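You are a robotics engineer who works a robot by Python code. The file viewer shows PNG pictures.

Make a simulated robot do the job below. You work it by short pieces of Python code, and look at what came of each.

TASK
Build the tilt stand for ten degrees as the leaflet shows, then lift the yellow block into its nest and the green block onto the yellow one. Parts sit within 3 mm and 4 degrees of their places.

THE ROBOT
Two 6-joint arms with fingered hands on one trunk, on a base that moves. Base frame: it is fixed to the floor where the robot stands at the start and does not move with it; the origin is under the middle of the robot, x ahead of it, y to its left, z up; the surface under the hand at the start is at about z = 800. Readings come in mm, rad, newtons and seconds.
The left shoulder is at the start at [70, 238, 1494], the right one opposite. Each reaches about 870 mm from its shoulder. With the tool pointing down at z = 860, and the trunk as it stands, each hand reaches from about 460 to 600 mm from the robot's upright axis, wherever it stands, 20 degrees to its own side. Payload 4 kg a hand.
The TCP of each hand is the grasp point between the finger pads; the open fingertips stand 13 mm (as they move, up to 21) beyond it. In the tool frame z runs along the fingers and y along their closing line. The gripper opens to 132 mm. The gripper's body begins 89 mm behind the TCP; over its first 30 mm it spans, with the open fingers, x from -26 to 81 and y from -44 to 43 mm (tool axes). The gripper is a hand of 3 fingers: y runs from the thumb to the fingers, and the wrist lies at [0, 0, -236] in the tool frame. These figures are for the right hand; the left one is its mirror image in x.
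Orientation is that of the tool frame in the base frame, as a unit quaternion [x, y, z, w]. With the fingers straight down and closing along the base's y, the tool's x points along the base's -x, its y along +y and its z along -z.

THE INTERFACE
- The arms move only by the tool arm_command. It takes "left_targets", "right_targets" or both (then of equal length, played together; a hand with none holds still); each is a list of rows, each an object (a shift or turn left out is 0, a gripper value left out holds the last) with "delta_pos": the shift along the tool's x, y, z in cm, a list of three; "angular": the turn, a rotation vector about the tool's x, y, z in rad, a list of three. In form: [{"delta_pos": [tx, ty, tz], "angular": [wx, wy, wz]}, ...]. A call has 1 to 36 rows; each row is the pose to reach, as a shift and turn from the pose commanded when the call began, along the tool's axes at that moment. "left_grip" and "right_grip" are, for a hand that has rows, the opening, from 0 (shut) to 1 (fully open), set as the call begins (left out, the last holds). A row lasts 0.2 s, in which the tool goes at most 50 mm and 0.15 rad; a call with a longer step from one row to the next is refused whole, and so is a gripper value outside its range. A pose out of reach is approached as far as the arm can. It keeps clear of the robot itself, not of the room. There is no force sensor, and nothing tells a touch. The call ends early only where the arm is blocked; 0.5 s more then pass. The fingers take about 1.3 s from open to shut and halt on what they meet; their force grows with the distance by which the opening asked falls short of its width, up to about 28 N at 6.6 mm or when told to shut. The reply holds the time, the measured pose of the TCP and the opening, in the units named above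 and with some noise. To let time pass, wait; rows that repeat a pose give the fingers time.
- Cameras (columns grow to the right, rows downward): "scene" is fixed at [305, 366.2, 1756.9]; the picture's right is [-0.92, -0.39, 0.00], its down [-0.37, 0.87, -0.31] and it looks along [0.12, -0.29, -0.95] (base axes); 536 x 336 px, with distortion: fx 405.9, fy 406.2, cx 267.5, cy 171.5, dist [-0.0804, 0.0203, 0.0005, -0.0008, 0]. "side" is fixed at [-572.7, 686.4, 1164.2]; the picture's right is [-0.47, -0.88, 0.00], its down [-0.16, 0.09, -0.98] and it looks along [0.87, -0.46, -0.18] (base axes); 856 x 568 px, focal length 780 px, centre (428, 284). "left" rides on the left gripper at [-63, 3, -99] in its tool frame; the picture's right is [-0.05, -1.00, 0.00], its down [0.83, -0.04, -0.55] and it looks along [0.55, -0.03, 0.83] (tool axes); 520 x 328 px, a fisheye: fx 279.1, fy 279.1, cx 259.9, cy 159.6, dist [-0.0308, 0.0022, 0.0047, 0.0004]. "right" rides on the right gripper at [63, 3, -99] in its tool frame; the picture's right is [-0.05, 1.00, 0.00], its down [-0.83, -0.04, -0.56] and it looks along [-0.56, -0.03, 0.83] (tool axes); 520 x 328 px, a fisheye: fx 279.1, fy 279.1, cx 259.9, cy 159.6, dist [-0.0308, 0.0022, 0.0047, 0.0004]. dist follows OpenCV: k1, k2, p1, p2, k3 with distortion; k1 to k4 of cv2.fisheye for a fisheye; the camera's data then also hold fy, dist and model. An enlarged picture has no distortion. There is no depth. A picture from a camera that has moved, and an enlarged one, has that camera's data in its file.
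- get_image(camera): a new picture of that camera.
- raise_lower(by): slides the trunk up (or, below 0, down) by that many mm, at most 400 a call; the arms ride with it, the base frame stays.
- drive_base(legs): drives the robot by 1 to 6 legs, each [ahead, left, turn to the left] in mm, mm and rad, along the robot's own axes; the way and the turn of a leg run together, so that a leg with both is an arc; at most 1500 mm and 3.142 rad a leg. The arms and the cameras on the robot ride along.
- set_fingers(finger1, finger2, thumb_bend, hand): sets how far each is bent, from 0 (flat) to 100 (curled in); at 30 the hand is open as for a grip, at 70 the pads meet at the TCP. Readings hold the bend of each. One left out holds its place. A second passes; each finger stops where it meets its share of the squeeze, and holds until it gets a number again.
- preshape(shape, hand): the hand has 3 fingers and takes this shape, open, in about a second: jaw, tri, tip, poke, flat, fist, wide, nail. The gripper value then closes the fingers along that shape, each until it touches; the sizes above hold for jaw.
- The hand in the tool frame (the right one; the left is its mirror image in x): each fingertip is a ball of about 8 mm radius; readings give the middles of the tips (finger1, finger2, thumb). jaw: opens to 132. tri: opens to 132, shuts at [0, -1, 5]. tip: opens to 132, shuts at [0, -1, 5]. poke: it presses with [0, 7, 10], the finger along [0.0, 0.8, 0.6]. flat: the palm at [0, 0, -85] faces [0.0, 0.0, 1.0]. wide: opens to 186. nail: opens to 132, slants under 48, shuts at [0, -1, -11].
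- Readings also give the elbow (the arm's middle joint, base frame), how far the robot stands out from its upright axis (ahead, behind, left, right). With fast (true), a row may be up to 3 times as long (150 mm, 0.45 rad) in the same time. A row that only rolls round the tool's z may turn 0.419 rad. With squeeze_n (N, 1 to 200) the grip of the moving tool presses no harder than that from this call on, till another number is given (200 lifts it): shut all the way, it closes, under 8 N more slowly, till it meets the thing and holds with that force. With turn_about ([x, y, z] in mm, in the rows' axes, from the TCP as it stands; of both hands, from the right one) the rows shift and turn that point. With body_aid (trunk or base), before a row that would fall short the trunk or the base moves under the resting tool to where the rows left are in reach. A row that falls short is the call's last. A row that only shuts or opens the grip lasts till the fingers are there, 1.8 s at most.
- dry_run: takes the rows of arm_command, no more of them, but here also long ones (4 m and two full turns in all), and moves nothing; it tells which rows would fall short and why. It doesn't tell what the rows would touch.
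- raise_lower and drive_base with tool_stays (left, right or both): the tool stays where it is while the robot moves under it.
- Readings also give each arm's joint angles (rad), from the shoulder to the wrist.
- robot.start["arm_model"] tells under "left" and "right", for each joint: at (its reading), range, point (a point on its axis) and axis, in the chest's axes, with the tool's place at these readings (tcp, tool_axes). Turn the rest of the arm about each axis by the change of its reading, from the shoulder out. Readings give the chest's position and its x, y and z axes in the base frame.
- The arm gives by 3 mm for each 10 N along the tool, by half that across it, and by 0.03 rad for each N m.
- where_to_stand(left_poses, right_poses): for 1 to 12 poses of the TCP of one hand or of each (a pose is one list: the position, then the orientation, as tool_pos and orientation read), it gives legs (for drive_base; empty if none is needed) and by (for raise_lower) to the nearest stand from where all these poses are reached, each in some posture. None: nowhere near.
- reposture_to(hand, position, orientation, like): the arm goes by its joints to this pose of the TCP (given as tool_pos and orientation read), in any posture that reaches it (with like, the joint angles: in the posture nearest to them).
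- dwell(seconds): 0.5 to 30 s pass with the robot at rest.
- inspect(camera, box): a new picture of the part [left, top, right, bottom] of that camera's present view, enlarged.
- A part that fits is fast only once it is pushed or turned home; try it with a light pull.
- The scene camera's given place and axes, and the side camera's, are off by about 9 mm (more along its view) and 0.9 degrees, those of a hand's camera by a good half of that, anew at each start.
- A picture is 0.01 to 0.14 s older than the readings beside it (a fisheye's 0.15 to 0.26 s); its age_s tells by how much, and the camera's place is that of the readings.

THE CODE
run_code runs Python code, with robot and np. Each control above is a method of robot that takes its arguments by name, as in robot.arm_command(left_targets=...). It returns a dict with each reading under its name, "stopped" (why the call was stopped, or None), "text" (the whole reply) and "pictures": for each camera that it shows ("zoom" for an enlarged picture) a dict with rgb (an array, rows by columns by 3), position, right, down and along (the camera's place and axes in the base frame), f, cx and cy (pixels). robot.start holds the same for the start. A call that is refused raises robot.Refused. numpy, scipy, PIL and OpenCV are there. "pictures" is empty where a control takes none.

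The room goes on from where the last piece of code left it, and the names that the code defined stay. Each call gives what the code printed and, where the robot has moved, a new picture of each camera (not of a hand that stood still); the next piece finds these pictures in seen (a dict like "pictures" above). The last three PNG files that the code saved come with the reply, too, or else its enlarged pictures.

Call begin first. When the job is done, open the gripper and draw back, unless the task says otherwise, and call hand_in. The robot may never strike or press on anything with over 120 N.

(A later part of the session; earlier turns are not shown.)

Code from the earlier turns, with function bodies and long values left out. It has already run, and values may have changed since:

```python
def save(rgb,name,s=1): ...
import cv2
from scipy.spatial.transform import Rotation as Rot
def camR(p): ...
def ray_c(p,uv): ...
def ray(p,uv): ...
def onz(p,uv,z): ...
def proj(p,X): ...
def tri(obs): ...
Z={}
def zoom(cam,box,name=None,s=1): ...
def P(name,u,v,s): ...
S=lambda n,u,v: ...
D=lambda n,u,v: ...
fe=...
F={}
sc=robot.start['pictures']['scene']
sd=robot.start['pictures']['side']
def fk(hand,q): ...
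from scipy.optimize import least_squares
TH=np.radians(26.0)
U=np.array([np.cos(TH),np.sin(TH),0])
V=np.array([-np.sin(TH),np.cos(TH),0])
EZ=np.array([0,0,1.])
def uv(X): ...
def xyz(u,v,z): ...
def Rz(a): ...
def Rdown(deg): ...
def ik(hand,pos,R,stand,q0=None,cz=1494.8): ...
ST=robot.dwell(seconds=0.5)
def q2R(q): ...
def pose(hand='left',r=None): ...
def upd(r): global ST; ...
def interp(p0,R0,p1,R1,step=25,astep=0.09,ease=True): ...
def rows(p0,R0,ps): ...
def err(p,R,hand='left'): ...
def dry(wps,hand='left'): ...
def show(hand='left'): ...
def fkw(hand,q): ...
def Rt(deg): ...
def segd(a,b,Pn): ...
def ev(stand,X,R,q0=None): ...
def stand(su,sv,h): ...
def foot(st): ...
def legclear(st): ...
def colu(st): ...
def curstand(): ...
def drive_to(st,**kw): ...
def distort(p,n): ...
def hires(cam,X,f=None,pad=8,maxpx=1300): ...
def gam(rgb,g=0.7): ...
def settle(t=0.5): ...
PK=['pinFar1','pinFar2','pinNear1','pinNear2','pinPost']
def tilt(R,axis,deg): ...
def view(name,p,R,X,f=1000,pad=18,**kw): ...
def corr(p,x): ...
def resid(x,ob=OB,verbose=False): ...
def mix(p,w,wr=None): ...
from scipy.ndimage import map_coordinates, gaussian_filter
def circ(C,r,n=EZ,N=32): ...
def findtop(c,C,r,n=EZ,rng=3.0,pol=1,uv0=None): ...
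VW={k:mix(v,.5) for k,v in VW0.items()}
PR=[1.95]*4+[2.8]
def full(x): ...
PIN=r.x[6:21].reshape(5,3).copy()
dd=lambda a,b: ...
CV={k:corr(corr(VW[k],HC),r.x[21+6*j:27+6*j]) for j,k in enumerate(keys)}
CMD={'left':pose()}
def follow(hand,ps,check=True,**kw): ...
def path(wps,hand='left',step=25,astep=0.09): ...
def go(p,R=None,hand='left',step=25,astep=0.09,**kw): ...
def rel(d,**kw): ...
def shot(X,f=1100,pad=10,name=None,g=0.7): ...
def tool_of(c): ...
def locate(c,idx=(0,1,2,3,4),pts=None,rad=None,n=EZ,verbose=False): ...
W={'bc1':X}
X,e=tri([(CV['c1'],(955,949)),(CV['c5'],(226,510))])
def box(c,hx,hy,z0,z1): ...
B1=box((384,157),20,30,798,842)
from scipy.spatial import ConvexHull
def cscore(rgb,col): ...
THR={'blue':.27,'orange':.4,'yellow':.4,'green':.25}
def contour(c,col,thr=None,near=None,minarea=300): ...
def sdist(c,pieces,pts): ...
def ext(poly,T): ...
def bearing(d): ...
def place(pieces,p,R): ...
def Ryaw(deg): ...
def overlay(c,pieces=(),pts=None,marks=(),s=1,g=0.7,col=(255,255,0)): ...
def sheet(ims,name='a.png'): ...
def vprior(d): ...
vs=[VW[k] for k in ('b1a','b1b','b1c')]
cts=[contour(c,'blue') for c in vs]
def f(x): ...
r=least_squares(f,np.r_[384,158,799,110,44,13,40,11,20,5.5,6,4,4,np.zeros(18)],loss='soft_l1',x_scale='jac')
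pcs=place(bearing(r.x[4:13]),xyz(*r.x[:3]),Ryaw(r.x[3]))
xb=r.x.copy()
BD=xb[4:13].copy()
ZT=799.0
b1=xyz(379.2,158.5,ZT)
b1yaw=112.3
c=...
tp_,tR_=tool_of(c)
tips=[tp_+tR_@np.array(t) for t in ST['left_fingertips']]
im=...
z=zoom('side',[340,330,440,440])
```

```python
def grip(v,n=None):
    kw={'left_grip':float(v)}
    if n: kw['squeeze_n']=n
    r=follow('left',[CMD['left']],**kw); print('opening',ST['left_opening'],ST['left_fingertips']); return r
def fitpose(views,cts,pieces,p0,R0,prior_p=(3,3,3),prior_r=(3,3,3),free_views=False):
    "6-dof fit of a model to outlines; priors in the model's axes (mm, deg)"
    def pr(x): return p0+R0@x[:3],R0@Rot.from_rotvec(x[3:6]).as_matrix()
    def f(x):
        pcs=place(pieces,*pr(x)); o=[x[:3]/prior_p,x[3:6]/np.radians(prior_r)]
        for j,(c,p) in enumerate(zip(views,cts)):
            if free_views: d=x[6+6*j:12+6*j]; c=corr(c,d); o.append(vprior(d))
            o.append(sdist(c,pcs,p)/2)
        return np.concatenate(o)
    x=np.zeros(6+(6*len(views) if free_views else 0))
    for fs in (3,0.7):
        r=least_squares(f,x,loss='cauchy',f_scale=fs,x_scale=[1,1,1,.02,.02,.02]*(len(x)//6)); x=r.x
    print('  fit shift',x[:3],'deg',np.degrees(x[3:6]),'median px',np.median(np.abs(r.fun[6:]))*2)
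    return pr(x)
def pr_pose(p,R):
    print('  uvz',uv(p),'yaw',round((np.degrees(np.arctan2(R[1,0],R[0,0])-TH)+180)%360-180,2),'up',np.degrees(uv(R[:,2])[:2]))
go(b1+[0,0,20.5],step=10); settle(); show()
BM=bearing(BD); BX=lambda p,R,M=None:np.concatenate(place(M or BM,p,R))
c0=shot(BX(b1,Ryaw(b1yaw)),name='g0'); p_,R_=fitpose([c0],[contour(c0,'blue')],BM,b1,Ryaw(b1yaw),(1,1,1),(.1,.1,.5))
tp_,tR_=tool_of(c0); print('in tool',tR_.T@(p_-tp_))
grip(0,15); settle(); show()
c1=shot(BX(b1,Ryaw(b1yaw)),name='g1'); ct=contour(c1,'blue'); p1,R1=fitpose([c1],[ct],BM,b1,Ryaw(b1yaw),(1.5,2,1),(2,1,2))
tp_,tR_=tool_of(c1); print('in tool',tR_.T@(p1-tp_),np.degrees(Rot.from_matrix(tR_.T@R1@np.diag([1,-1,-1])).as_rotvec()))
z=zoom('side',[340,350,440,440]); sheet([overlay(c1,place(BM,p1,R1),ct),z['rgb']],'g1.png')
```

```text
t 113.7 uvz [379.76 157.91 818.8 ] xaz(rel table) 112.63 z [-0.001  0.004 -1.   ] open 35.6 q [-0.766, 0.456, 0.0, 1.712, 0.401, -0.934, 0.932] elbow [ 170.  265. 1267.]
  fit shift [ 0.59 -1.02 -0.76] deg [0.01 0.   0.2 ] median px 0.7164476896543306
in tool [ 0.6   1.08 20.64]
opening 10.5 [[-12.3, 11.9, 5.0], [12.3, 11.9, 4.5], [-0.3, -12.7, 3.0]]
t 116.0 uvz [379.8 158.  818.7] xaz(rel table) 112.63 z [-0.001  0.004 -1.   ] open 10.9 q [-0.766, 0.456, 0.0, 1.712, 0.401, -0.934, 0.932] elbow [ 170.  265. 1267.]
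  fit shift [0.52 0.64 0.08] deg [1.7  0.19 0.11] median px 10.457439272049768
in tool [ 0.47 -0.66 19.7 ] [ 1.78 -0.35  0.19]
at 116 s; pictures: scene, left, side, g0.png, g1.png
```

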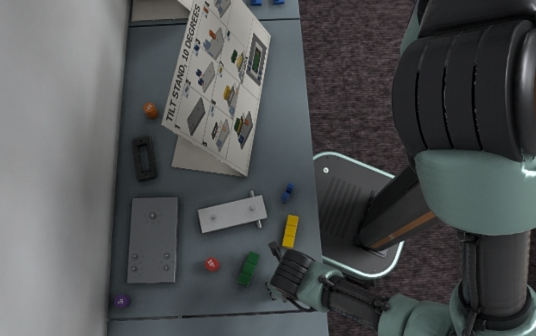

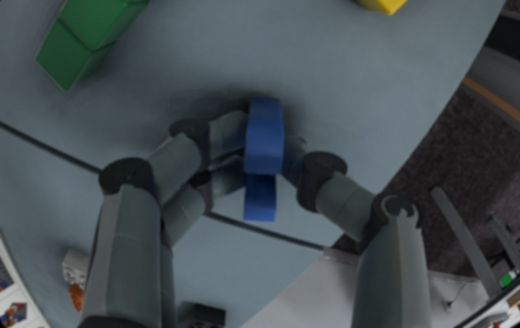

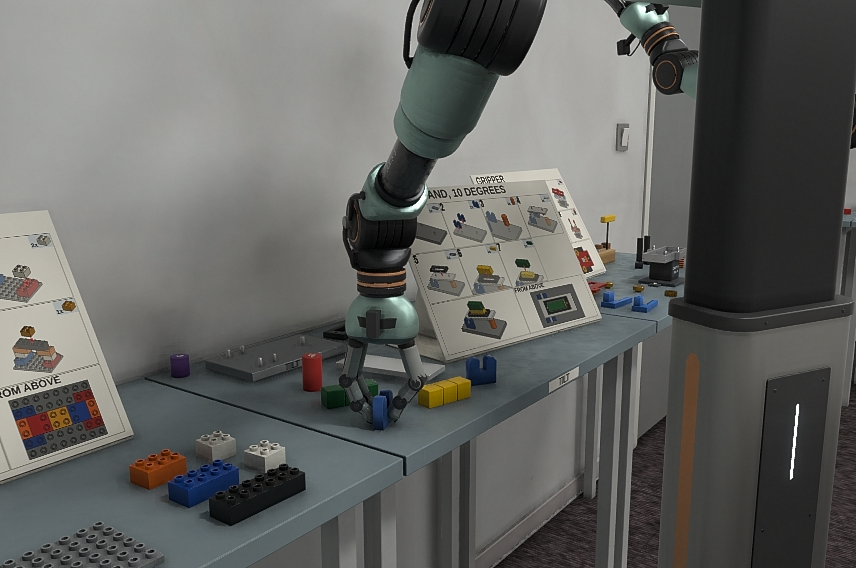

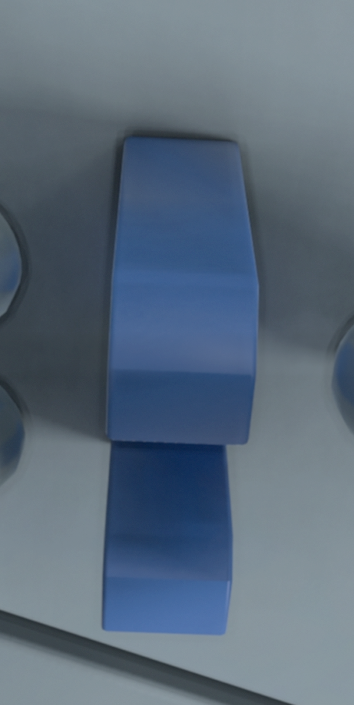

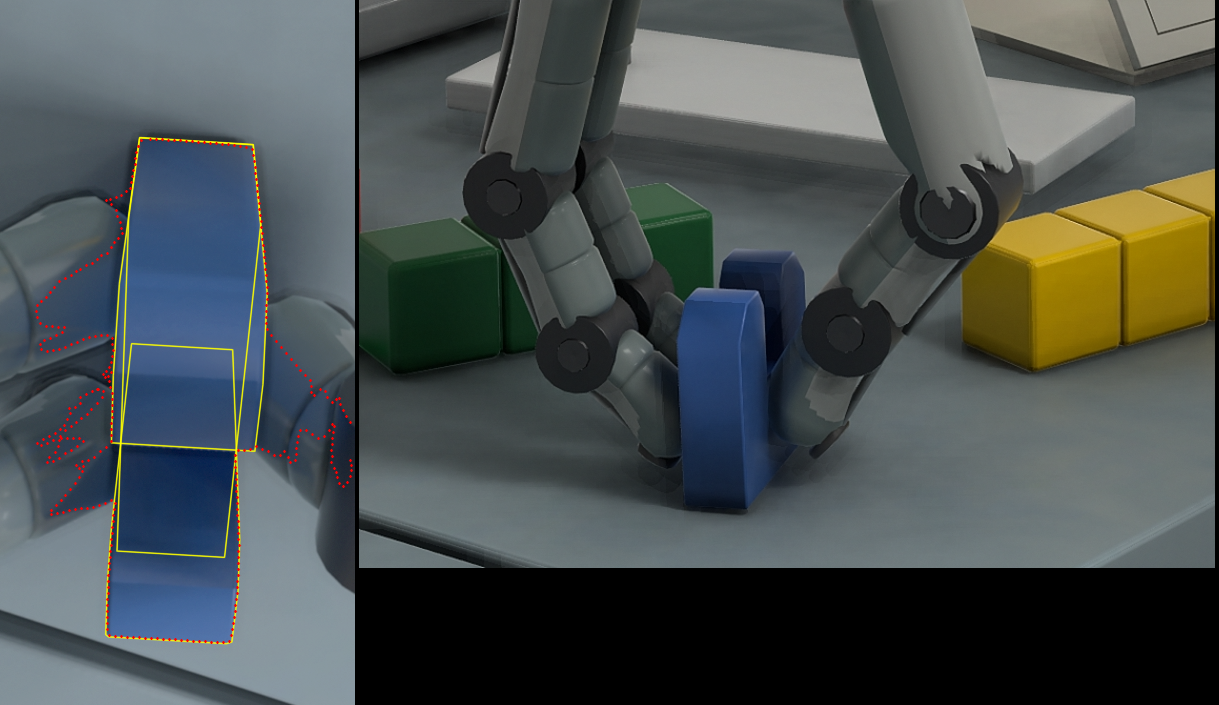

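```python
rel([0,0,15],step=8); rel([0,0,75]); settle(); show()
for k,pp in [('c3',[(0,432),(330,487)]),('c4',[(420,665),(684,478)]),('c8',[(0,480),(165,714)])]: print(k,[uv(x) for x in onz(CV[k],pp,ZT)])
known={PK[i]:PIN[i] for i in range(5)}; known.update(W)
Rb=Ryaw(b1yaw); known['b1a']=b1+Rb@[12.1,0,39.9]; known['b1b']=b1+Rb@[-12.1,0,39.9]
free=[k for k in fe if k not in known]
def f(x):
    o=[x[:3]/7,x[3:6]/.012,x[6:9]/7,x[9:12]/.012]
    for k,ob in fe.items():
        X=known[k] if k in known else x[12+3*free.index(k):15+3*free.index(k)]
        o+=[(proj(corr(ob[0][0],x[:6]),X)[0]-ob[0][1])/.7,(proj(corr(ob[1][0],x[6:12]),X)[0]-ob[1][1])/1.5]
    g=lambda k:x[12+3*free.index(k):15+3*free.index(k)]
    o.append([(g('bc3')[2]-814.7)/.3,(g('bc4')[2]-814.7)/.3,(g('nh1')[2]-g('nh2')[2])/.3,(g('y1')[2]-g('g1')[2])/.4,(g('y3')[2]-g('g3')[2])/.4,(g('b2a')[2]-838.9)/.5,(g('b2b')[2]-838.9)/.5,(g('pp1')[2]-g('pp2')[2])/.4])
    return np.concatenate(o)
r=least_squares(f,np.r_[np.zeros(12),np.ravel([F[k]-[0,0,15] for k in free])],x_scale='jac',loss='soft_l1')
SC,DC=r.x[:6].copy(),r.x[6:12].copy(); print('chi',np.sqrt(np.mean(r.fun**2)),SC[:3],np.degrees(SC[3:]),DC[:3],np.degrees(DC[3:]))
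G=dict(known); G.update({k:r.x[12+3*i:15+3*i].copy() for i,k in enumerate(free)})
print({k:uv(v).round(1).tolist() for k,v in G.items()})
scc,sdc=corr(sc,SC),corr(sd,DC)
LT=tri([(scc,(163,125)),(sdc,(384,191))])[0]; LBL=tri([(scc,(248,176)),(sdc,(447,361))])[0]; LBR=tri([(scc,(271,35)),(sdc,(601,319))])[0]
print('leaflet',uv(LT),uv(LBL),uv(LBR))
print('back edge',[uv(x) for x in onz(corr(Z['s1'],SC),[(118,10),(100,320)],ZT)],[uv(x) for x in onz(corr(Z['s3'],SC),[(143,10),(122,320)],ZT)])
zoom('side',[140,330,260,400],'a')
```

```text
t 118.9 uvz [378.55 157.27 910.3 ] xaz(rel table) 112.63 z [-0.001  0.004 -1.   ] open 10.9 q [-0.984, 0.75, 0.0, 2.065, 0.463, -1.002, 1.25] elbow [ 204.  337. 1342.]
c3 [array([794.67, -45.18, 799.  ]), array([794.06,  49.9 , 799.  ])]
c4 [array([794.38,  10.46, 799.  ]), array([794.56, 101.6 , 799.  ])]
c8 [array([793.23,  63.99, 799.  ]), array([792.92, 159.38, 799.  ])]
chi 0.729336961349075 [ 7.58 -0.21 -4.38] [-0.27 -0.15 -0.23] [ 2.04  8.98 -4.27] [-0.38 -0.22  0.33]
{'pinFar1': [728.0, 112.4, 829.0], 'pinFar2': [727.7, 84.8, 828.9], 'pinNear1': [654.8, 113.5, 828.7], 'pinNear2': [654.5, 85.8, 828.6], 'pinPost': [689.8, -8.0, 830.0], 'bc1': [746.5, 143.2, 814.7], 'bc2': [637.7, 144.2, 814.6], 'b1a': [374.6, 169.7, 838.9], 'b1b': [383.8, 147.3, 838.9], 'bc3': [634.2, -54.2, 814.6], 'bc4': [743.2, -56.2, 814.8], 'red': [548.5, 110.9, 848.3], 'orange': [707.3, -286.3, 839.4], 'nh1': [713.6, -115.0, 810.7], 'nh2': [731.6, -207.4, 810.7], 'pc1': [584.4, -20.8, 815.3], 'pc2': [574.4, 34.2, 815.1], 'pc3': [420.1, 4.6, 814.3], 'pc4': [430.5, -50.1, 814.6], 'pp1': [547.8, 1.5, 826.5], 'pp2': [455.4, -16.4, 826.4], 'y1': [388.4, 74.1, 822.3], 'y2': [365.0, 78.9, 822.3], 'y3': [346.8, 7.7, 822.7], 'g1': [492.8, 151.1, 822.4], 'g2': [472.0, 160.2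, 823.0], 'g3': [441.2, 92.9, 822.8], 'b2a': [375.4, -39.7, 839.1], 'b2b': [362.1, -63.3, 838.9], 'leafcorner': [653.6, -137.4, 802.1]}
leaflet [ 610.08 -129.97 1063.64] [ 463.13 -102.69  803.29] [ 386.18 -515.23  801.39]
back edge [array([794.74, -86.58, 799.  ]), array([790.67, 202.29, 799.  ])] [array([ 793.76, -354.83,  799.  ]), array([792.68, -92.69, 799.  ])]
at 119 s; pictures: scene, left, side, a.png
```

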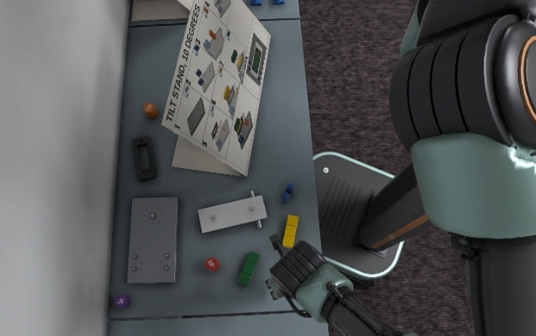

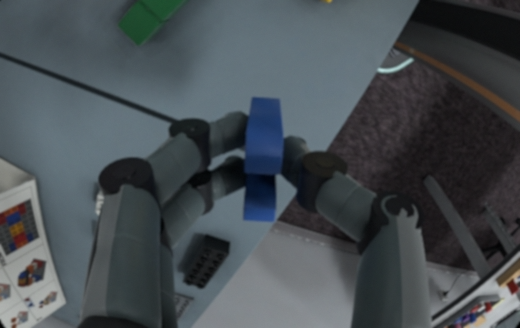

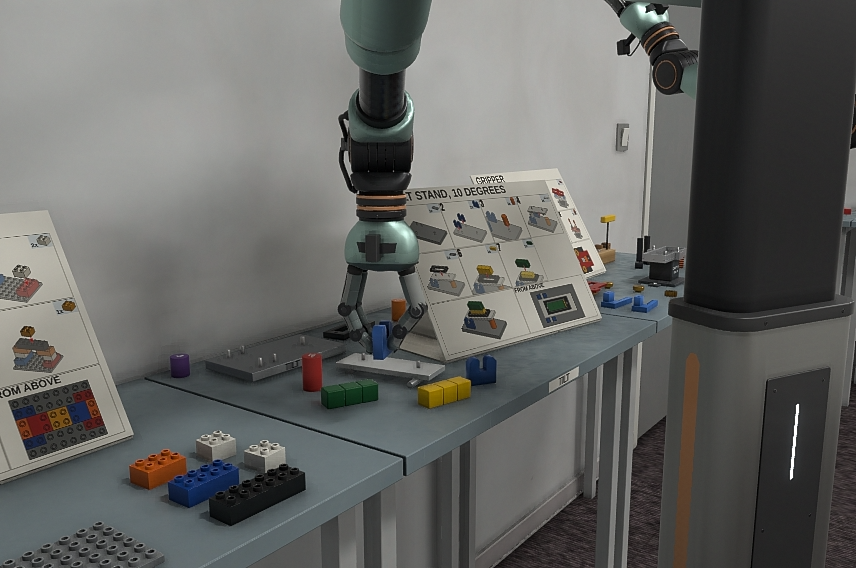

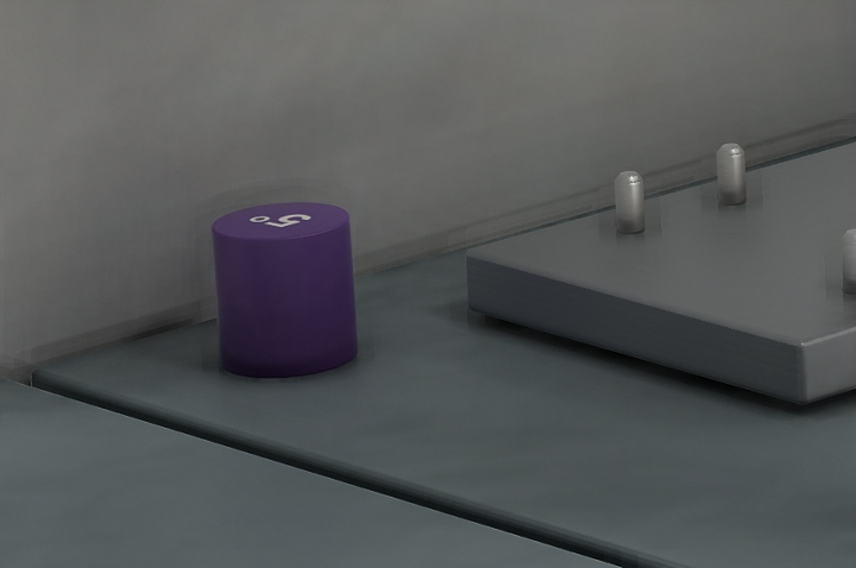

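```python
print('wrist extent',uv(onz(scc,(81,212),1165)),uv(onz(scc,(81,212),1139)))
def silh(c,pieces,step=5):
    Hs=[];out=[]
    for X in pieces: q=proj(c,X); h=ConvexHull(q); Hs.append((q[h.vertices],h.equations))
    for i,(vq,_) in enumerate(Hs):
        for a,b in zip(vq,np.roll(vq,-1,0)):
            L=np.linalg.norm(b-a)
            if L<1e-6: continue
            t=(b-a)/L; n=np.array([t[1],-t[0]])
            k=int(L/step+np.random.rand()); 
            for s in (np.arange(k)+.5)/max(k,1):
                p=a+(b-a)*s; po=p+n*2
                if all((eq[:,:2]@po+eq[:,2]).max()>0.5 for j,(_,eq) in enumerate(Hs) if j!=i): out.append(np.r_[p,n])
    return np.array(out)
def edgepts(c,pieces,col=None,rng=6,ming=None,pol=1,mask=None):
    a=gaussian_filter(c['rgb'].astype(float),(0.7,0.7,0)); R_,G_,B_=a[...,0],a[...,1],a[...,2]
    g={'blue':B_-(G_+R_)/2,'orange':R_-B_,'yellow':(R_+G_)/2-B_,'green':G_-R_*.7-B_*.6,None:a.mean(2)*pol}[col]
    S_=silh(c,pieces); H,Wd=g.shape; t=np.arange(-rng,rng+.01,.25); out=[]
    for p in S_:
        if not(rng+2<p[0]<Wd-rng-3 and rng+2<p[1]<H-rng-3): continue
        if mask is not None and not mask(p): continue
        tt=np.array([-p[3],p[2]]); v=0
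        for o in (-1.5,0,1.5):
            q=p[:2]+t[:,None]*p[2:]+o*tt; v=v+map_coordinates(g,[q[:,1],q[:,0]],order=1)/3
        d=v[:-6]-v[6:]; i=d.argmax()
        if d[i]>(ming or 4) and 0<i<len(d)-1: out.append(p[:2]+(t[i+3]-.5)*p[2:])
    return np.array(out)
def fitedges(views,M,p,R,col,pp=(2,2,2),pr=(2,2,2),rngs=(10,4),**kw):
    p0,R0=p,R
    for rng in rngs:
        cts=[edgepts(c,place(M,p,R),col,rng,**kw) for c in views]
        p,R=fitpose(views,cts,M,p0,R0,pp,pr)
    return p,R,cts
def sideshot(X,f=4200,pad=10): return corr(hires('side',X,f=f,pad=pad),DC)
def sceneshot(X,f=2200,pad=10): return corr(hires('scene',X,f=f,pad=pad),SC)
tp_,tR_=tool_of(c1); INp,INR=tR_.T@(p1-tp_),tR_.T@R1     # part in the tool frame
BYAW=89.15; ZB=814.7
def tool_for(p,R): Rt_=R@INR.T; return p-Rt_@INp,Rt_
def part_at(c): tp_,tR_=tool_of(c); return tp_+tR_@INp,tR_@INR
far=(PIN[0]+PIN[1])/2; far[2]=ZB
go(*tool_for(far+xyz(-30,0,75),Ryaw(BYAW))); settle(); show()
p,R=part_at(shot(pose()[0],pad=5,f=300))
c=shot(np.r_[BX(p,R),PIN[:4]],f=1000,pad=6); c=locate(c,range(4),verbose=True); p,R=part_at(c)
s=sideshot(np.r_[BX(p,R),PIN[:4]])
p2,R2,cts=fitedges([c],BM,p,R,'blue'); pr_pose(p2,R2)
sheet([overlay(c,place(BM,p2,R2),cts[0],[circ(PIN[i],PR[i]) for i in range(4)]),overlay(s,place(BM,p2,R2),None,[circ(PIN[i],PR[i]) for i in range(4)],s=1.5)])
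```

```text
wrist extent [ 705.05   55.47 1165.  ] [ 717.18   49.3  1139.  ]
t 123.4 uvz [700.46  99.62 908.7 ] xaz(rel table) 89.59 z [ 0.035  0.012 -0.999] open 10.9 q [0.117, 0.511, 0.0, 1.262, 0.492, -1.389, 0.302] elbow [ 391.  175. 1220.]
  locate n 4 shift [-0.05 -1.23  0.29] deg [0.09 0.05 0.09] px [ 0.   -0.32 -0.24 -0.18  0.    0.13  0.35  0.23]
  fit shift [ 0.42  0.03 -0.44] deg [0.37 0.11 0.03] median px 0.18774566721066321
  fit shift [ 0.43  0.02 -0.43] deg [0.37 0.02 0.02] median px 0.2349229316950101
  uvz [698.91  99.45 889.34] yaw 89.26 up [ 0.29 -0.25]
at 123 s; pictures: scene, left, side, a.png
```

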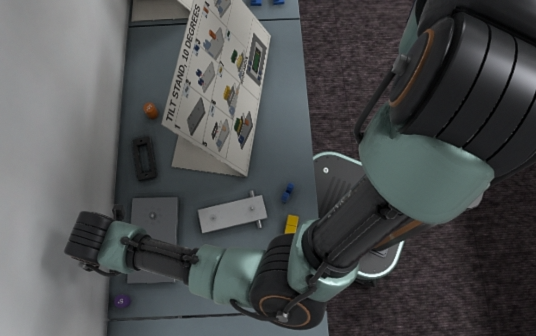

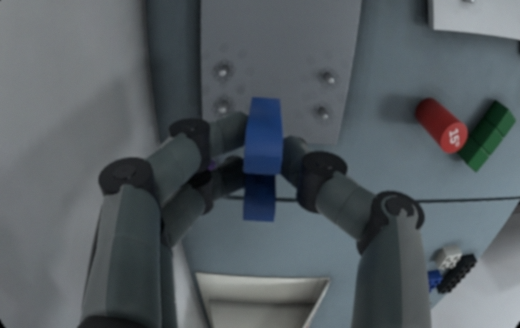

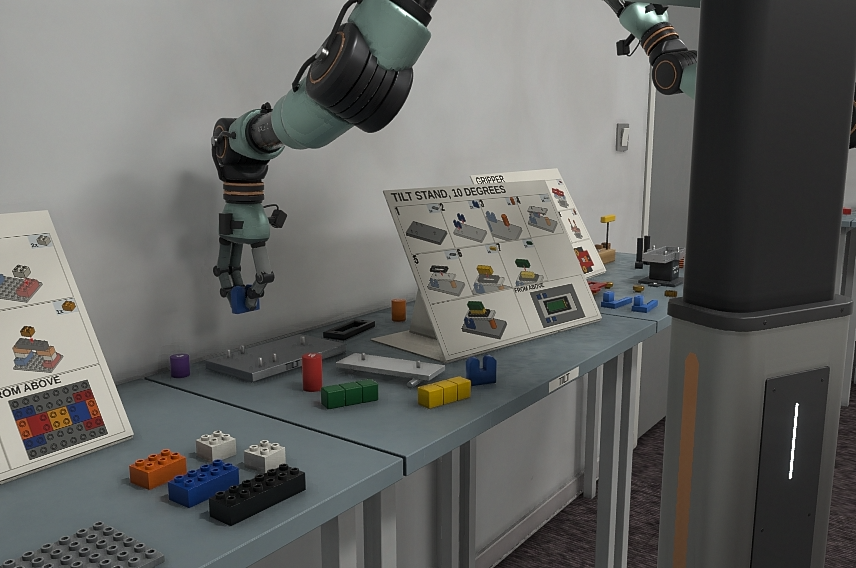

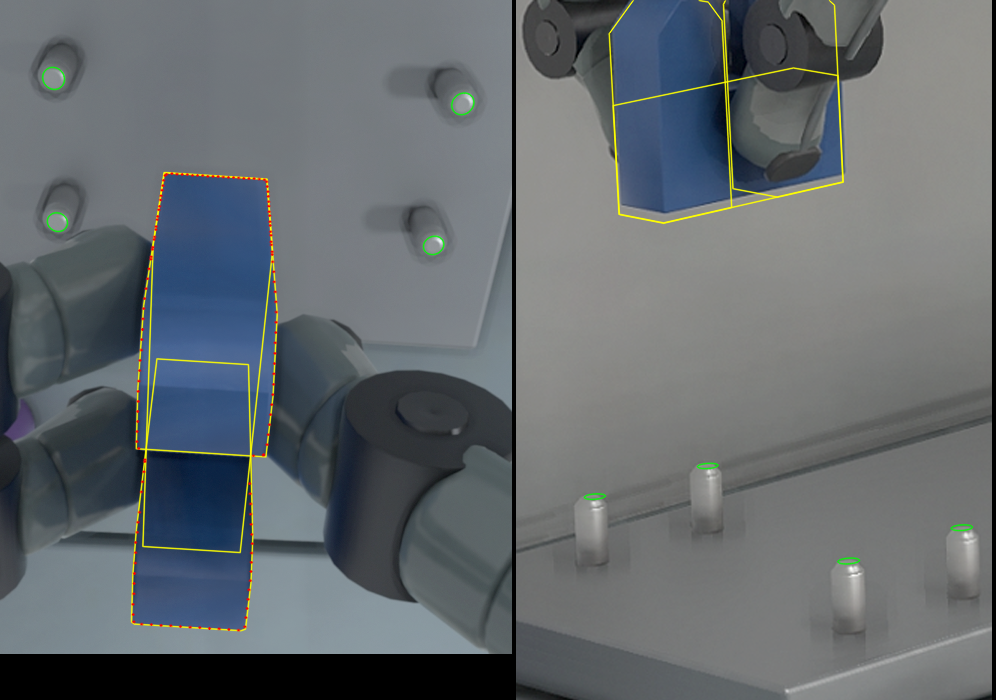

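```python
tp_,tR_=tool_of(c); INp,INR=tR_.T@(p2-tp_),tR_.T@R2; print(INp)
def pinM(top,r,rt,h,n=EZ): return np.r_[circ(top,rt,n,24),circ(top-n*1.5,r,n,24),circ(top-n*h,r,n,24)]
PRO=[2.76]*4+[3.68]
def shift_img(c,d): o=dict(c); o['cx']=c['cx']+d[0]; o['cy']=c['cy']+d[1]; return o
def side_align(s,idx,pts=None,h=13,rad=None,radt=None):
    pts=PIN if pts is None else pts; rad=rad or PRO; radt=radt or PR
    M=[pinM(pts[i],rad[i],radt[i],h) for i in idx]; d=np.zeros(2)
    for it in range(2):
        s2=shift_img(s,d); E=[]
        for i,m in zip(idx,M):
            y0=proj(s2,pts[i]-EZ*(h*.6))[0][1]
            for k in range(3): E.append(edgepts(s2,[m],None,4,ming=3,mask=lambda p:p[1]<y0).reshape(-1,2))
        E=np.concatenate(E)
        r=least_squares(lambda d:sdist(shift_img(s,d),M,E),d,loss='cauchy',f_scale=.7); d=r.x
    print('  side offset',d,'n',len(E),'med',np.median(np.abs(r.fun)).round(2)); return shift_img(s,d)
def measure(M,col,idx,sidx,target,extra=(),name='a.png',sscale=1.6):
    p,R=part_at(shot(pose()[0],pad=5,f=300))
    c=shot(np.r_[BX(p,R,M),PIN[list(idx)]],f=1000,pad=6); c=locate(c,idx,verbose=True); p,R=part_at(c)
    ph,Rh,cts=fitedges([c],M,p,R,col,rngs=(5,)); print('hand cam: off',uv(ph-target)); pr_pose(ph,Rh)
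    s=sideshot(np.r_[BX(p,R,M),PIN[list(sidx)],target[None]],f=4600); s=side_align(s,sidx)
    ps_,Rs=ph,Rh
    for rng in (9,4):
        E=edgepts(s,place(M,ps_,Rs),col,rng,ming=5)
        r=least_squares(lambda d:sdist(s,place(M,ph+s['right']*d[0]+EZ*d[1],Rh),E),[0,0],loss='cauchy',f_scale=1); ps_=ph+s['right']*r.x[0]+EZ*r.x[1]
    a=r.x[0]; dv=a/(s['right']@V); pj=ph+V*dv+EZ*(r.x[1]+dv*0)
    print('side: part is right/up of that by',r.x,'-> with u from the hand cam: off',uv(pj-target))
    sheet([overlay(c,place(M,ph,Rh),cts[0],[circ(PIN[i],PR[i]) for i in idx]),overlay(s,place(M,ps_,Rh),E,[circ(PIN[i]-EZ*1.5,PRO[i]) for i in sidx],s=sscale)],name)
    return c,s,ph,Rh,pj
OFF=np.zeros(3)
go(*tool_for(far+xyz(-1,0,36),Ryaw(BYAW)),step=10); settle(); show()
c,s,ph,Rh,pj=measure(BM,'blue',(1,2,3),(0,1,2,3),far)
```

```text
[ 0.9  -0.7  20.14]
t 125.8 uvz [727.39  94.38 870.4 ] xaz(rel table) 89.43 z [ 0.039  0.013 -0.999] open 10.9 q [0.279, 0.442, 0.0, 0.942, 0.426, -1.241, 0.188] elbow [ 425.  138. 1228.]
  locate n 2 shift [-0.9  -0.15  0.26] deg [-0.    0.05  0.04] px [-0.24 -0.38  0.34  0.4 ]
  fit shift [-0.02 -0.01  0.02] deg [0.04 0.05 0.04] median px 0.2553610871440668
hand cam: off [-1.72 -1.87 35.5 ]
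  uvz [726.15  96.72 850.2 ] yaw 89.27 up [ 0.03 -0.27]
  side offset [-2.72  0.99] n 172 med 0.92
side: part is right/up of that by [0.81 1.52] -> with u from the hand cam: off [-1.72 -3.24 37.02]
at 126 s; pictures: scene, left, side, a.png
```

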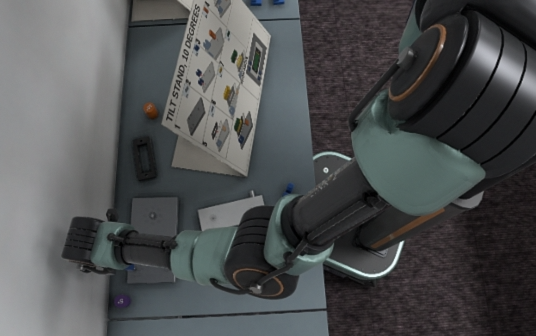

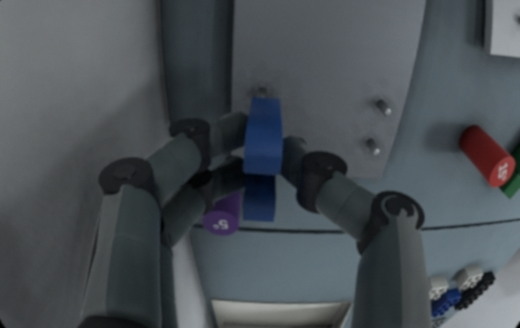

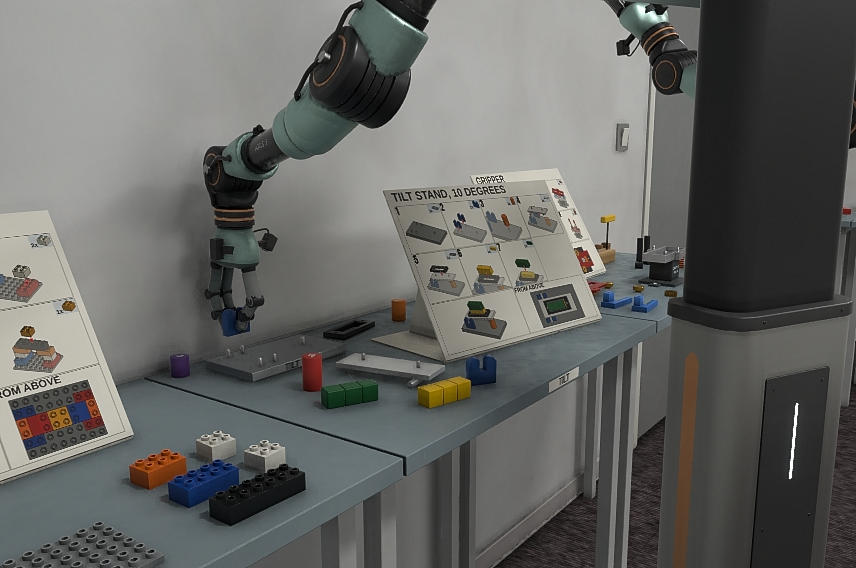

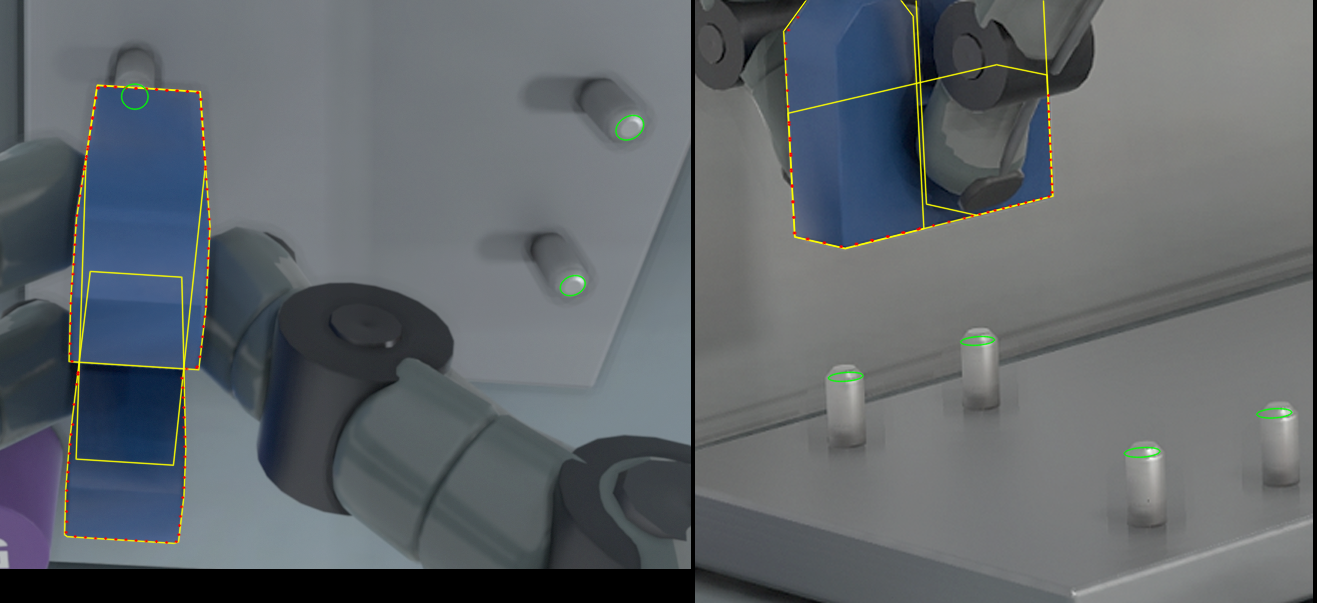

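```python
rel(xyz(1.7,3.0,-19.5),step=7); settle(); show()
c,s,ph,Rh,pj=measure(BM,'blue',(2,3),(0,1),far)
```

```text
t 127.9 uvz [729.31  99.68 849.8 ] xaz(rel table) 89.43 z [ 0.038  0.011 -0.999] open 10.9 q [0.333, 0.424, 0.0, 0.799, 0.414, -1.159, 0.141] elbow [ 435.  125. 1227.]
  locate n 2 shift [-1.01 -1.06  0.68] deg [0.02 0.1  0.04] px [-0.34 -0.1   0.48  0.1 ]
  fit shift [-0.02 -0.03 -0.01] deg [ 0.08  0.1  -0.03] median px 0.31700407952078535
hand cam: off [ 0.4   1.9  15.02]
  uvz [728.28 100.49 829.72] yaw 89.23 up [ 0.18 -0.17]
  side offset [-4.09 -0.07] n 78 med 1.09
side: part is right/up of that by [1.26 2.01] -> with u from the hand cam: off [ 0.4  -0.22 17.03]
at 128 s; pictures: scene, left, side, a.png
```

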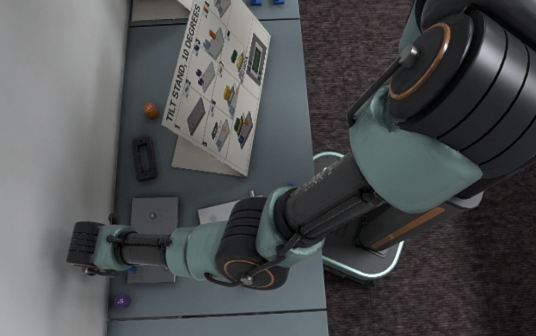

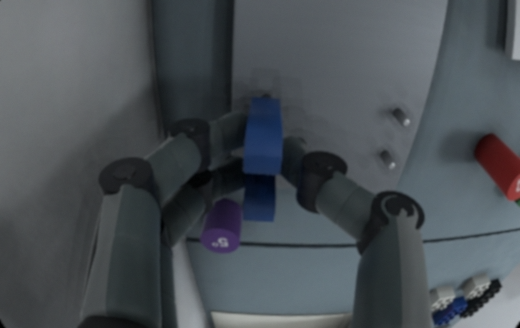

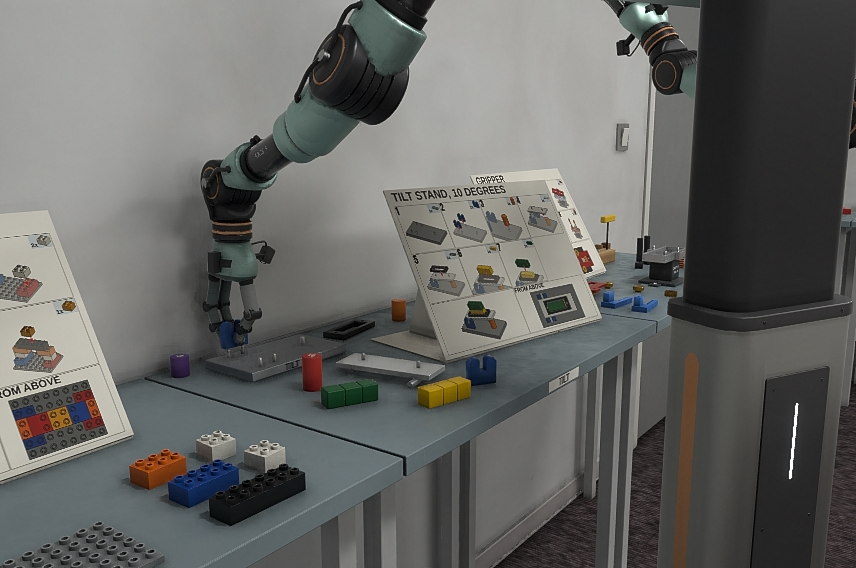

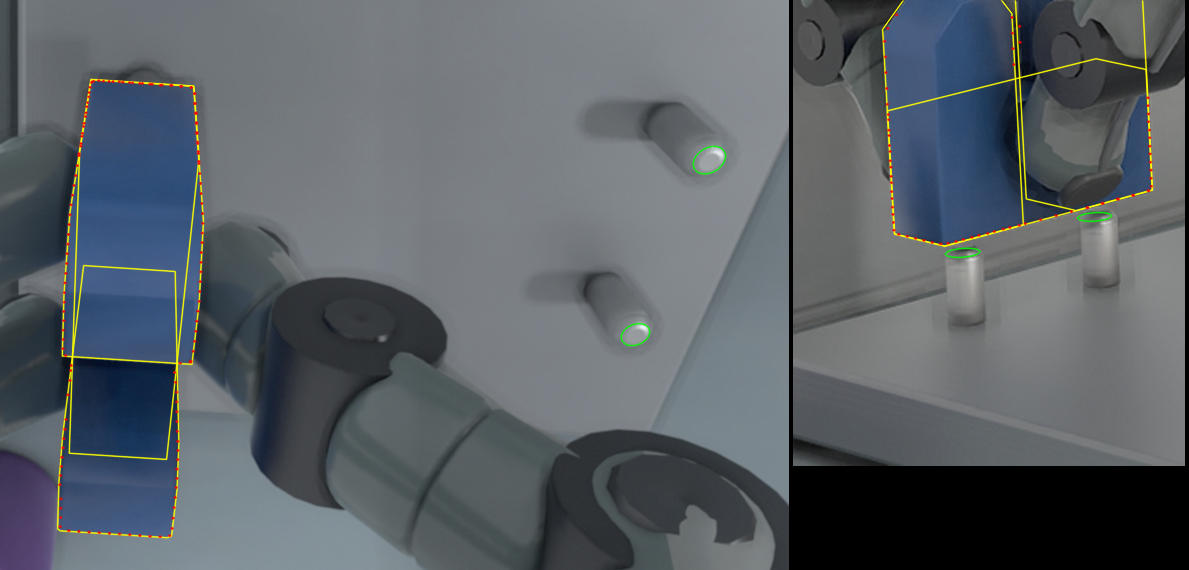

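```python
s0=sideshot(np.r_[PIN,PIN-EZ*14],f=4680)
import matplotlib; matplotlib.use('Agg'); import matplotlib.pyplot as plt
g=s0['rgb'].astype(float).mean(2); fig,ax=plt.subplots(1,5,figsize=(15,3))
for i in range(5):
    for h in (3,5,7,9):
        t=np.linspace(-6,6,121); q=proj(s0,PIN[i]-EZ*h+t[:,None]*s0['right']); ax[i].plot(t,map_coordinates(g,[q[:,1],q[:,0]],order=1))
    ax[i].set_xticks(range(-6,7)); ax[i].grid()
plt.tight_layout(); plt.savefig('a.png',dpi=90); plt.close()
E=edgepts(s0,place(BM,pj,Rh),'blue',6,ming=5)
r=least_squares(lambda d:sdist(s0,place(BM,far+s0['right']*d[0]+EZ*d[1],Rh),E),[0,17],loss='cauchy',f_scale=1); print('bearing right/up of the target, raw side cam',r.x, s0['right']@U,s0['right']@V)
```

```text
Traceback (most recent call last):
  File "code38", line 3, in <module>
    import matplotlib; matplotlib.use('Agg'); import matplotlib.pyplot as plt
    ^^^^^^^^^^^^^^^^^
ModuleNotFoundError: No module named 'matplotlib'
at 128 s; pictures: 326_zoom.png
```

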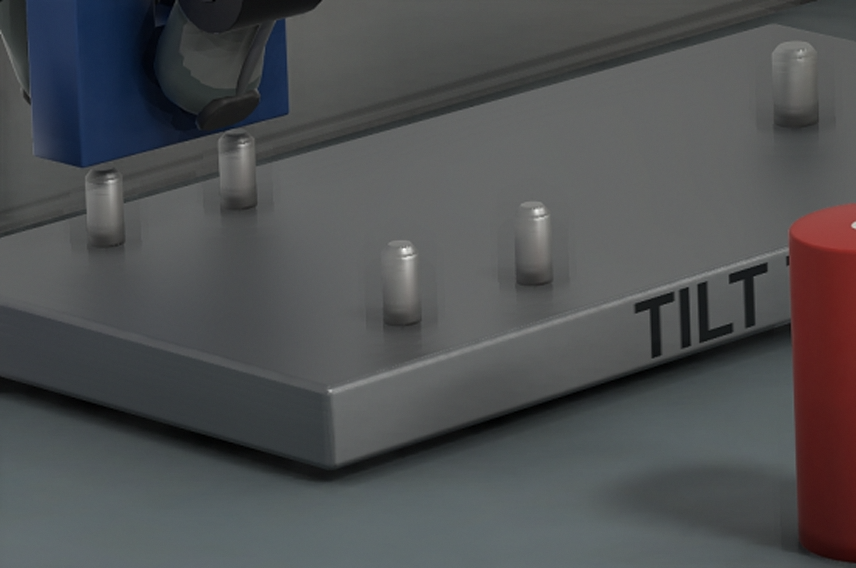

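```python
def pin_lr(s,top,r,hs=(3,4,5,6,7),n=EZ,rng=1.3):
    g=s['rgb'].astype(float).mean(2); t=np.linspace(-r-3,r+3,241); v=0
    for h in hs: q=proj(s,top-n*h+t[:,None]*s['right']); v=v+map_coordinates(g,[q[:,1],q[:,0]],order=3)
    d=np.gradient(v); l=t[np.where(np.abs(t+r)<rng,d,-1e9).argmax()]; rr=t[np.where(np.abs(t-r)<rng,-d,-1e9).argmax()]
    return (l+rr)/2,rr-l
for i in range(5): print(i,np.round(pin_lr(s0,PIN[i],PRO[i]+.15),2),np.round(pin_lr(s0,PIN[i],PRO[i]+.15,hs=(6,7,8)),2))
E=edgepts(s0,place(BM,pj,Rh),'blue',6,ming=5)
r=least_squares(lambda d:sdist(s0,place(BM,far+s0['right']*d[0]+EZ*d[1],Rh),E),[0,17],loss='cauchy',f_scale=1); print('bearing right/up of the target, raw side cam',r.x, s0['right']@U,s0['right']@V)
save(s0['rgb'][:40,:40],'a.png')
```

```text
0 [-0.94  6.21] [-1.21  5.66]
1 [-0.49  6.21] [-1.01  5.27]
2 [-0.71  5.07] [-0.37  4.28]
3 [-0.07  4.97] [-0.07  5.07]
4 [0.48 7.34] [0.14 6.66]
bearing right/up of the target, raw side cam [-1.65 16.7 ] -0.8051487081941144 -0.5930393654862358
at 128 s; pictures: a.png
```

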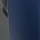

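```python
SOFF={'far':-0.75,'near':-0.3,'post':0.3}
def sidecheck(M,col,target,R,key,z0,extra=None):
    s=sideshot(np.r_[BX(target+EZ*z0,R,M),BX(target,R,M)],f=4600); d=np.array([SOFF[key],z0])
    for rng in (12,4):
        E=edgepts(s,place(M,target+s['right']*d[0]+EZ*d[1],R),col,rng,ming=5)
        r=least_squares(lambda d:sdist(s,place(M,target+s['right']*d[0]+EZ*d[1],R),E),d,loss='cauchy',f_scale=1); d=r.x
    print('side: right',round(d[0]-SOFF[key],2),'up',round(d[1],2),'med px',np.median(np.abs(r.fun)).round(2))
    return overlay(s,place(M,target+s['right']*d[0]+EZ*d[1],R),None,s=1.5,g=.8)
def inhand(M,col):
    p,R=part_at(shot(pose()[0],pad=5,f=300)); c=shot(BX(p,R,M),f=900,pad=8); p,R=part_at(c)
    ph,Rh,cts=fitedges([c],M,p,R,col,rngs=(12,4)); return overlay(c,place(M,ph,Rh),None)
rel(xyz(0,-1.1,-1.0),step=2); settle(); show(); i0=sidecheck(BM,'blue',far,Ryaw(BYAW),'far',16)
rel(xyz(0,0,-5),step=1.5); settle(); show(); i1=sidecheck(BM,'blue',far,Ryaw(BYAW),'far',12)
sheet([i0,i1,inhand(BM,'blue')])
```

```text
t 129.0 uvz [728.07  98.06 849.4 ] xaz(rel table) 89.43 z [ 0.038  0.011 -0.999] open 10.9 q [0.332, 0.422, 0.0, 0.801, 0.412, -1.157, 0.143] elbow [ 438.  127. 1227.]
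side: right 0.12 up 16.02 med px 0.28
t 130.9 uvz [728.47  97.97 843.2 ] xaz(rel table) 89.43 z [ 0.04   0.011 -0.999] open 11.3 q [0.346, 0.417, 0.0, 0.761, 0.408, -1.133, 0.131] elbow [ 438.  121. 1229.]
side: right 0.04 up 10.09 med px 0.25
  fit shift [-0.25 -0.11  0.19] deg [-0.08  0.46 -0.05] median px 0.1993439985947134
  fit shift [-0.25 -0.11  0.2 ] deg [-0.08  0.47 -0.05] median px 0.22885469724778318
at 131 s; pictures: scene, left, side, a.png
```

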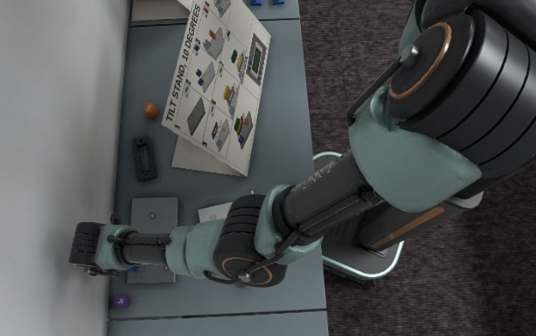

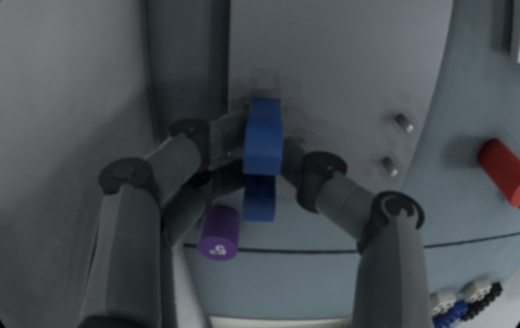

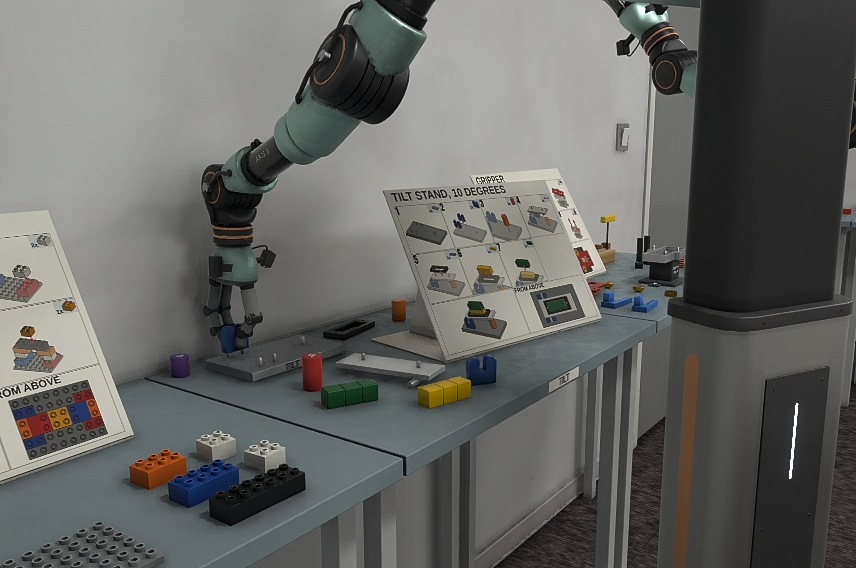

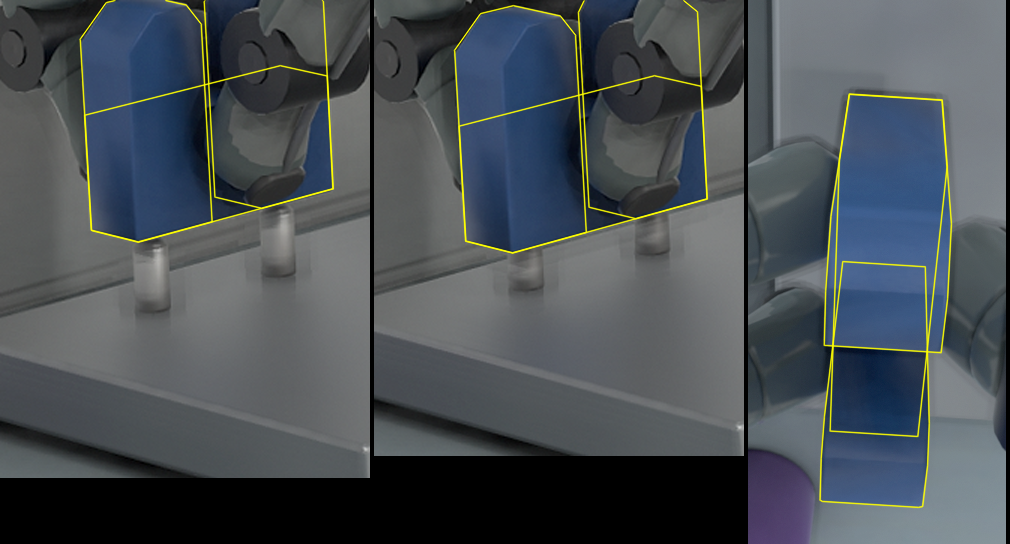

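```python
rel(xyz(0,0,-8),step=2); settle(); show(); i0=sidecheck(BM,'blue',far,Ryaw(BYAW),'far',2)
rel(xyz(0,0,-4),step=1.5); settle(); show(); i1=sidecheck(BM,'blue',far,Ryaw(BYAW),'far',0)
print(uv(CMD['left'][0]))
sheet([i0,i1,inhand(BM,'blue')])
```

```text
t 133.1 uvz [729.22  99.28 836.  ] xaz(rel table) 89.43 z [ 0.04   0.011 -0.999] open 11.4 q [0.372, 0.407, 0.0, 0.696, 0.403, -1.094, 0.113] elbow [ 446.  115. 1230.]
side: right 0.0 up 2.07 med px 0.29
t 135.1 uvz [729.53  99.46 833.7 ] xaz(rel table) 89.59 z [ 0.039  0.013 -0.999] open 11.5 q [0.389, 0.405, 0.0, 0.663, 0.4, -1.08, 0.105] elbow [ 447.  112. 1232.]
side: right -0.39 up 1.35 med px 0.26
[728.51  99.46 833.34]
  fit shift [-0.17 -0.    0.89] deg [ 0.08  0.38 -0.02] median px 0.14986740700067003
  fit shift [-0.17  0.    0.87] deg [ 0.08  0.4  -0.02] median px 0.23266775720277622
at 135 s; pictures: scene, left, side, a.png
```

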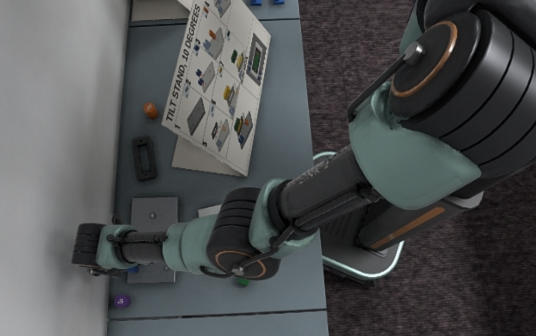

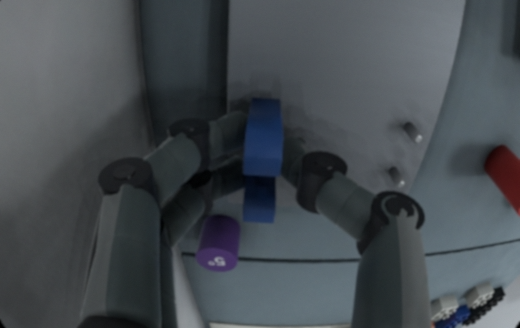

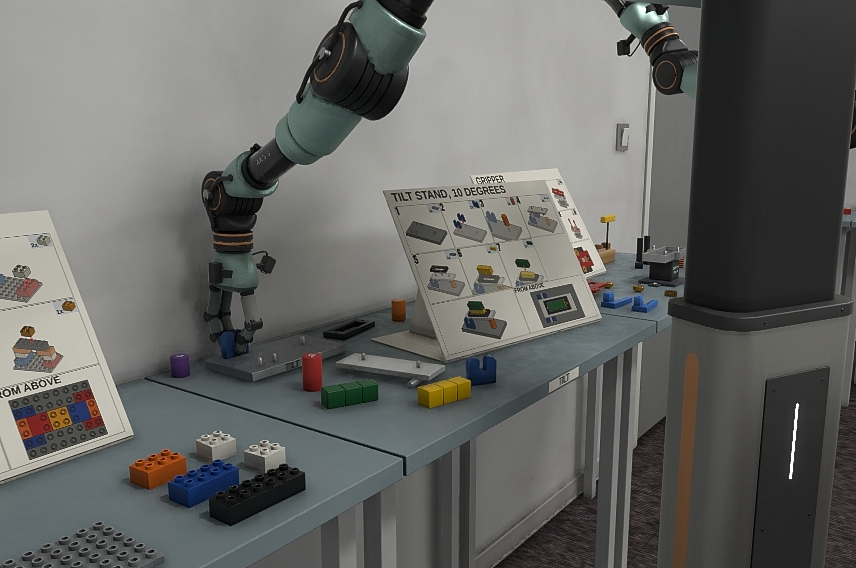

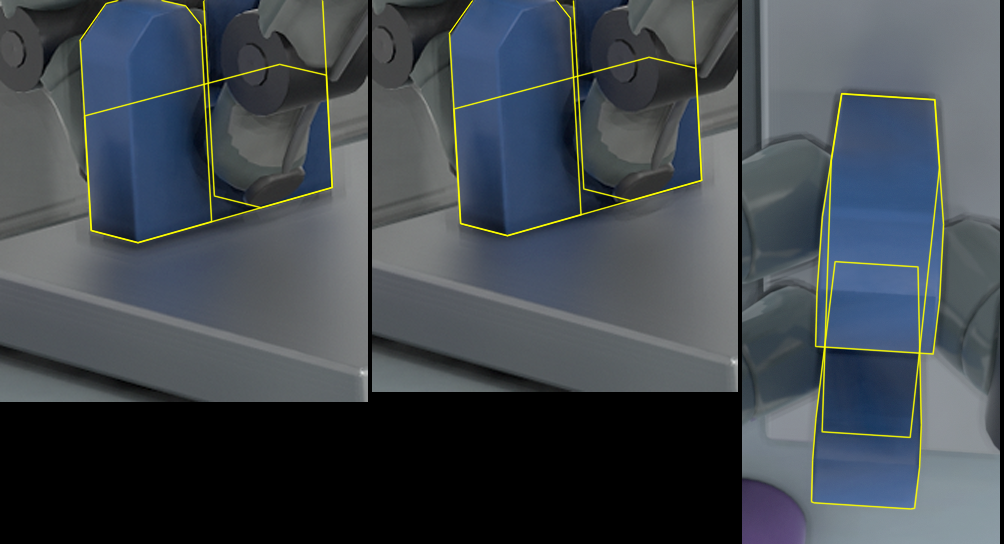

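```python
ims=[]
for i in (0,1,2):
    top=PIN[i]+s0['right']*(-.75 if i<2 else -.4); q=proj(s0,top-EZ*7)[0]
    im=overlay(s0,marks=[circ([top[0],top[1],ZB],2.8),circ(top,1.9)],s=7); x,y=(q*7).astype(int); ims.append(im[max(y-260,0):y+260,max(x-130,0):x+130])
s1=sideshot(BX(far,Ryaw(BYAW)),f=4680,pad=25)
corn=np.array([G[k] for k in ('bc1','bc2','bc3','bc4')])
ims.append(overlay(s1,marks=[corn],s=2)[100:])
sheet(ims)
```

```text
at 135 s; pictures: a.png
```

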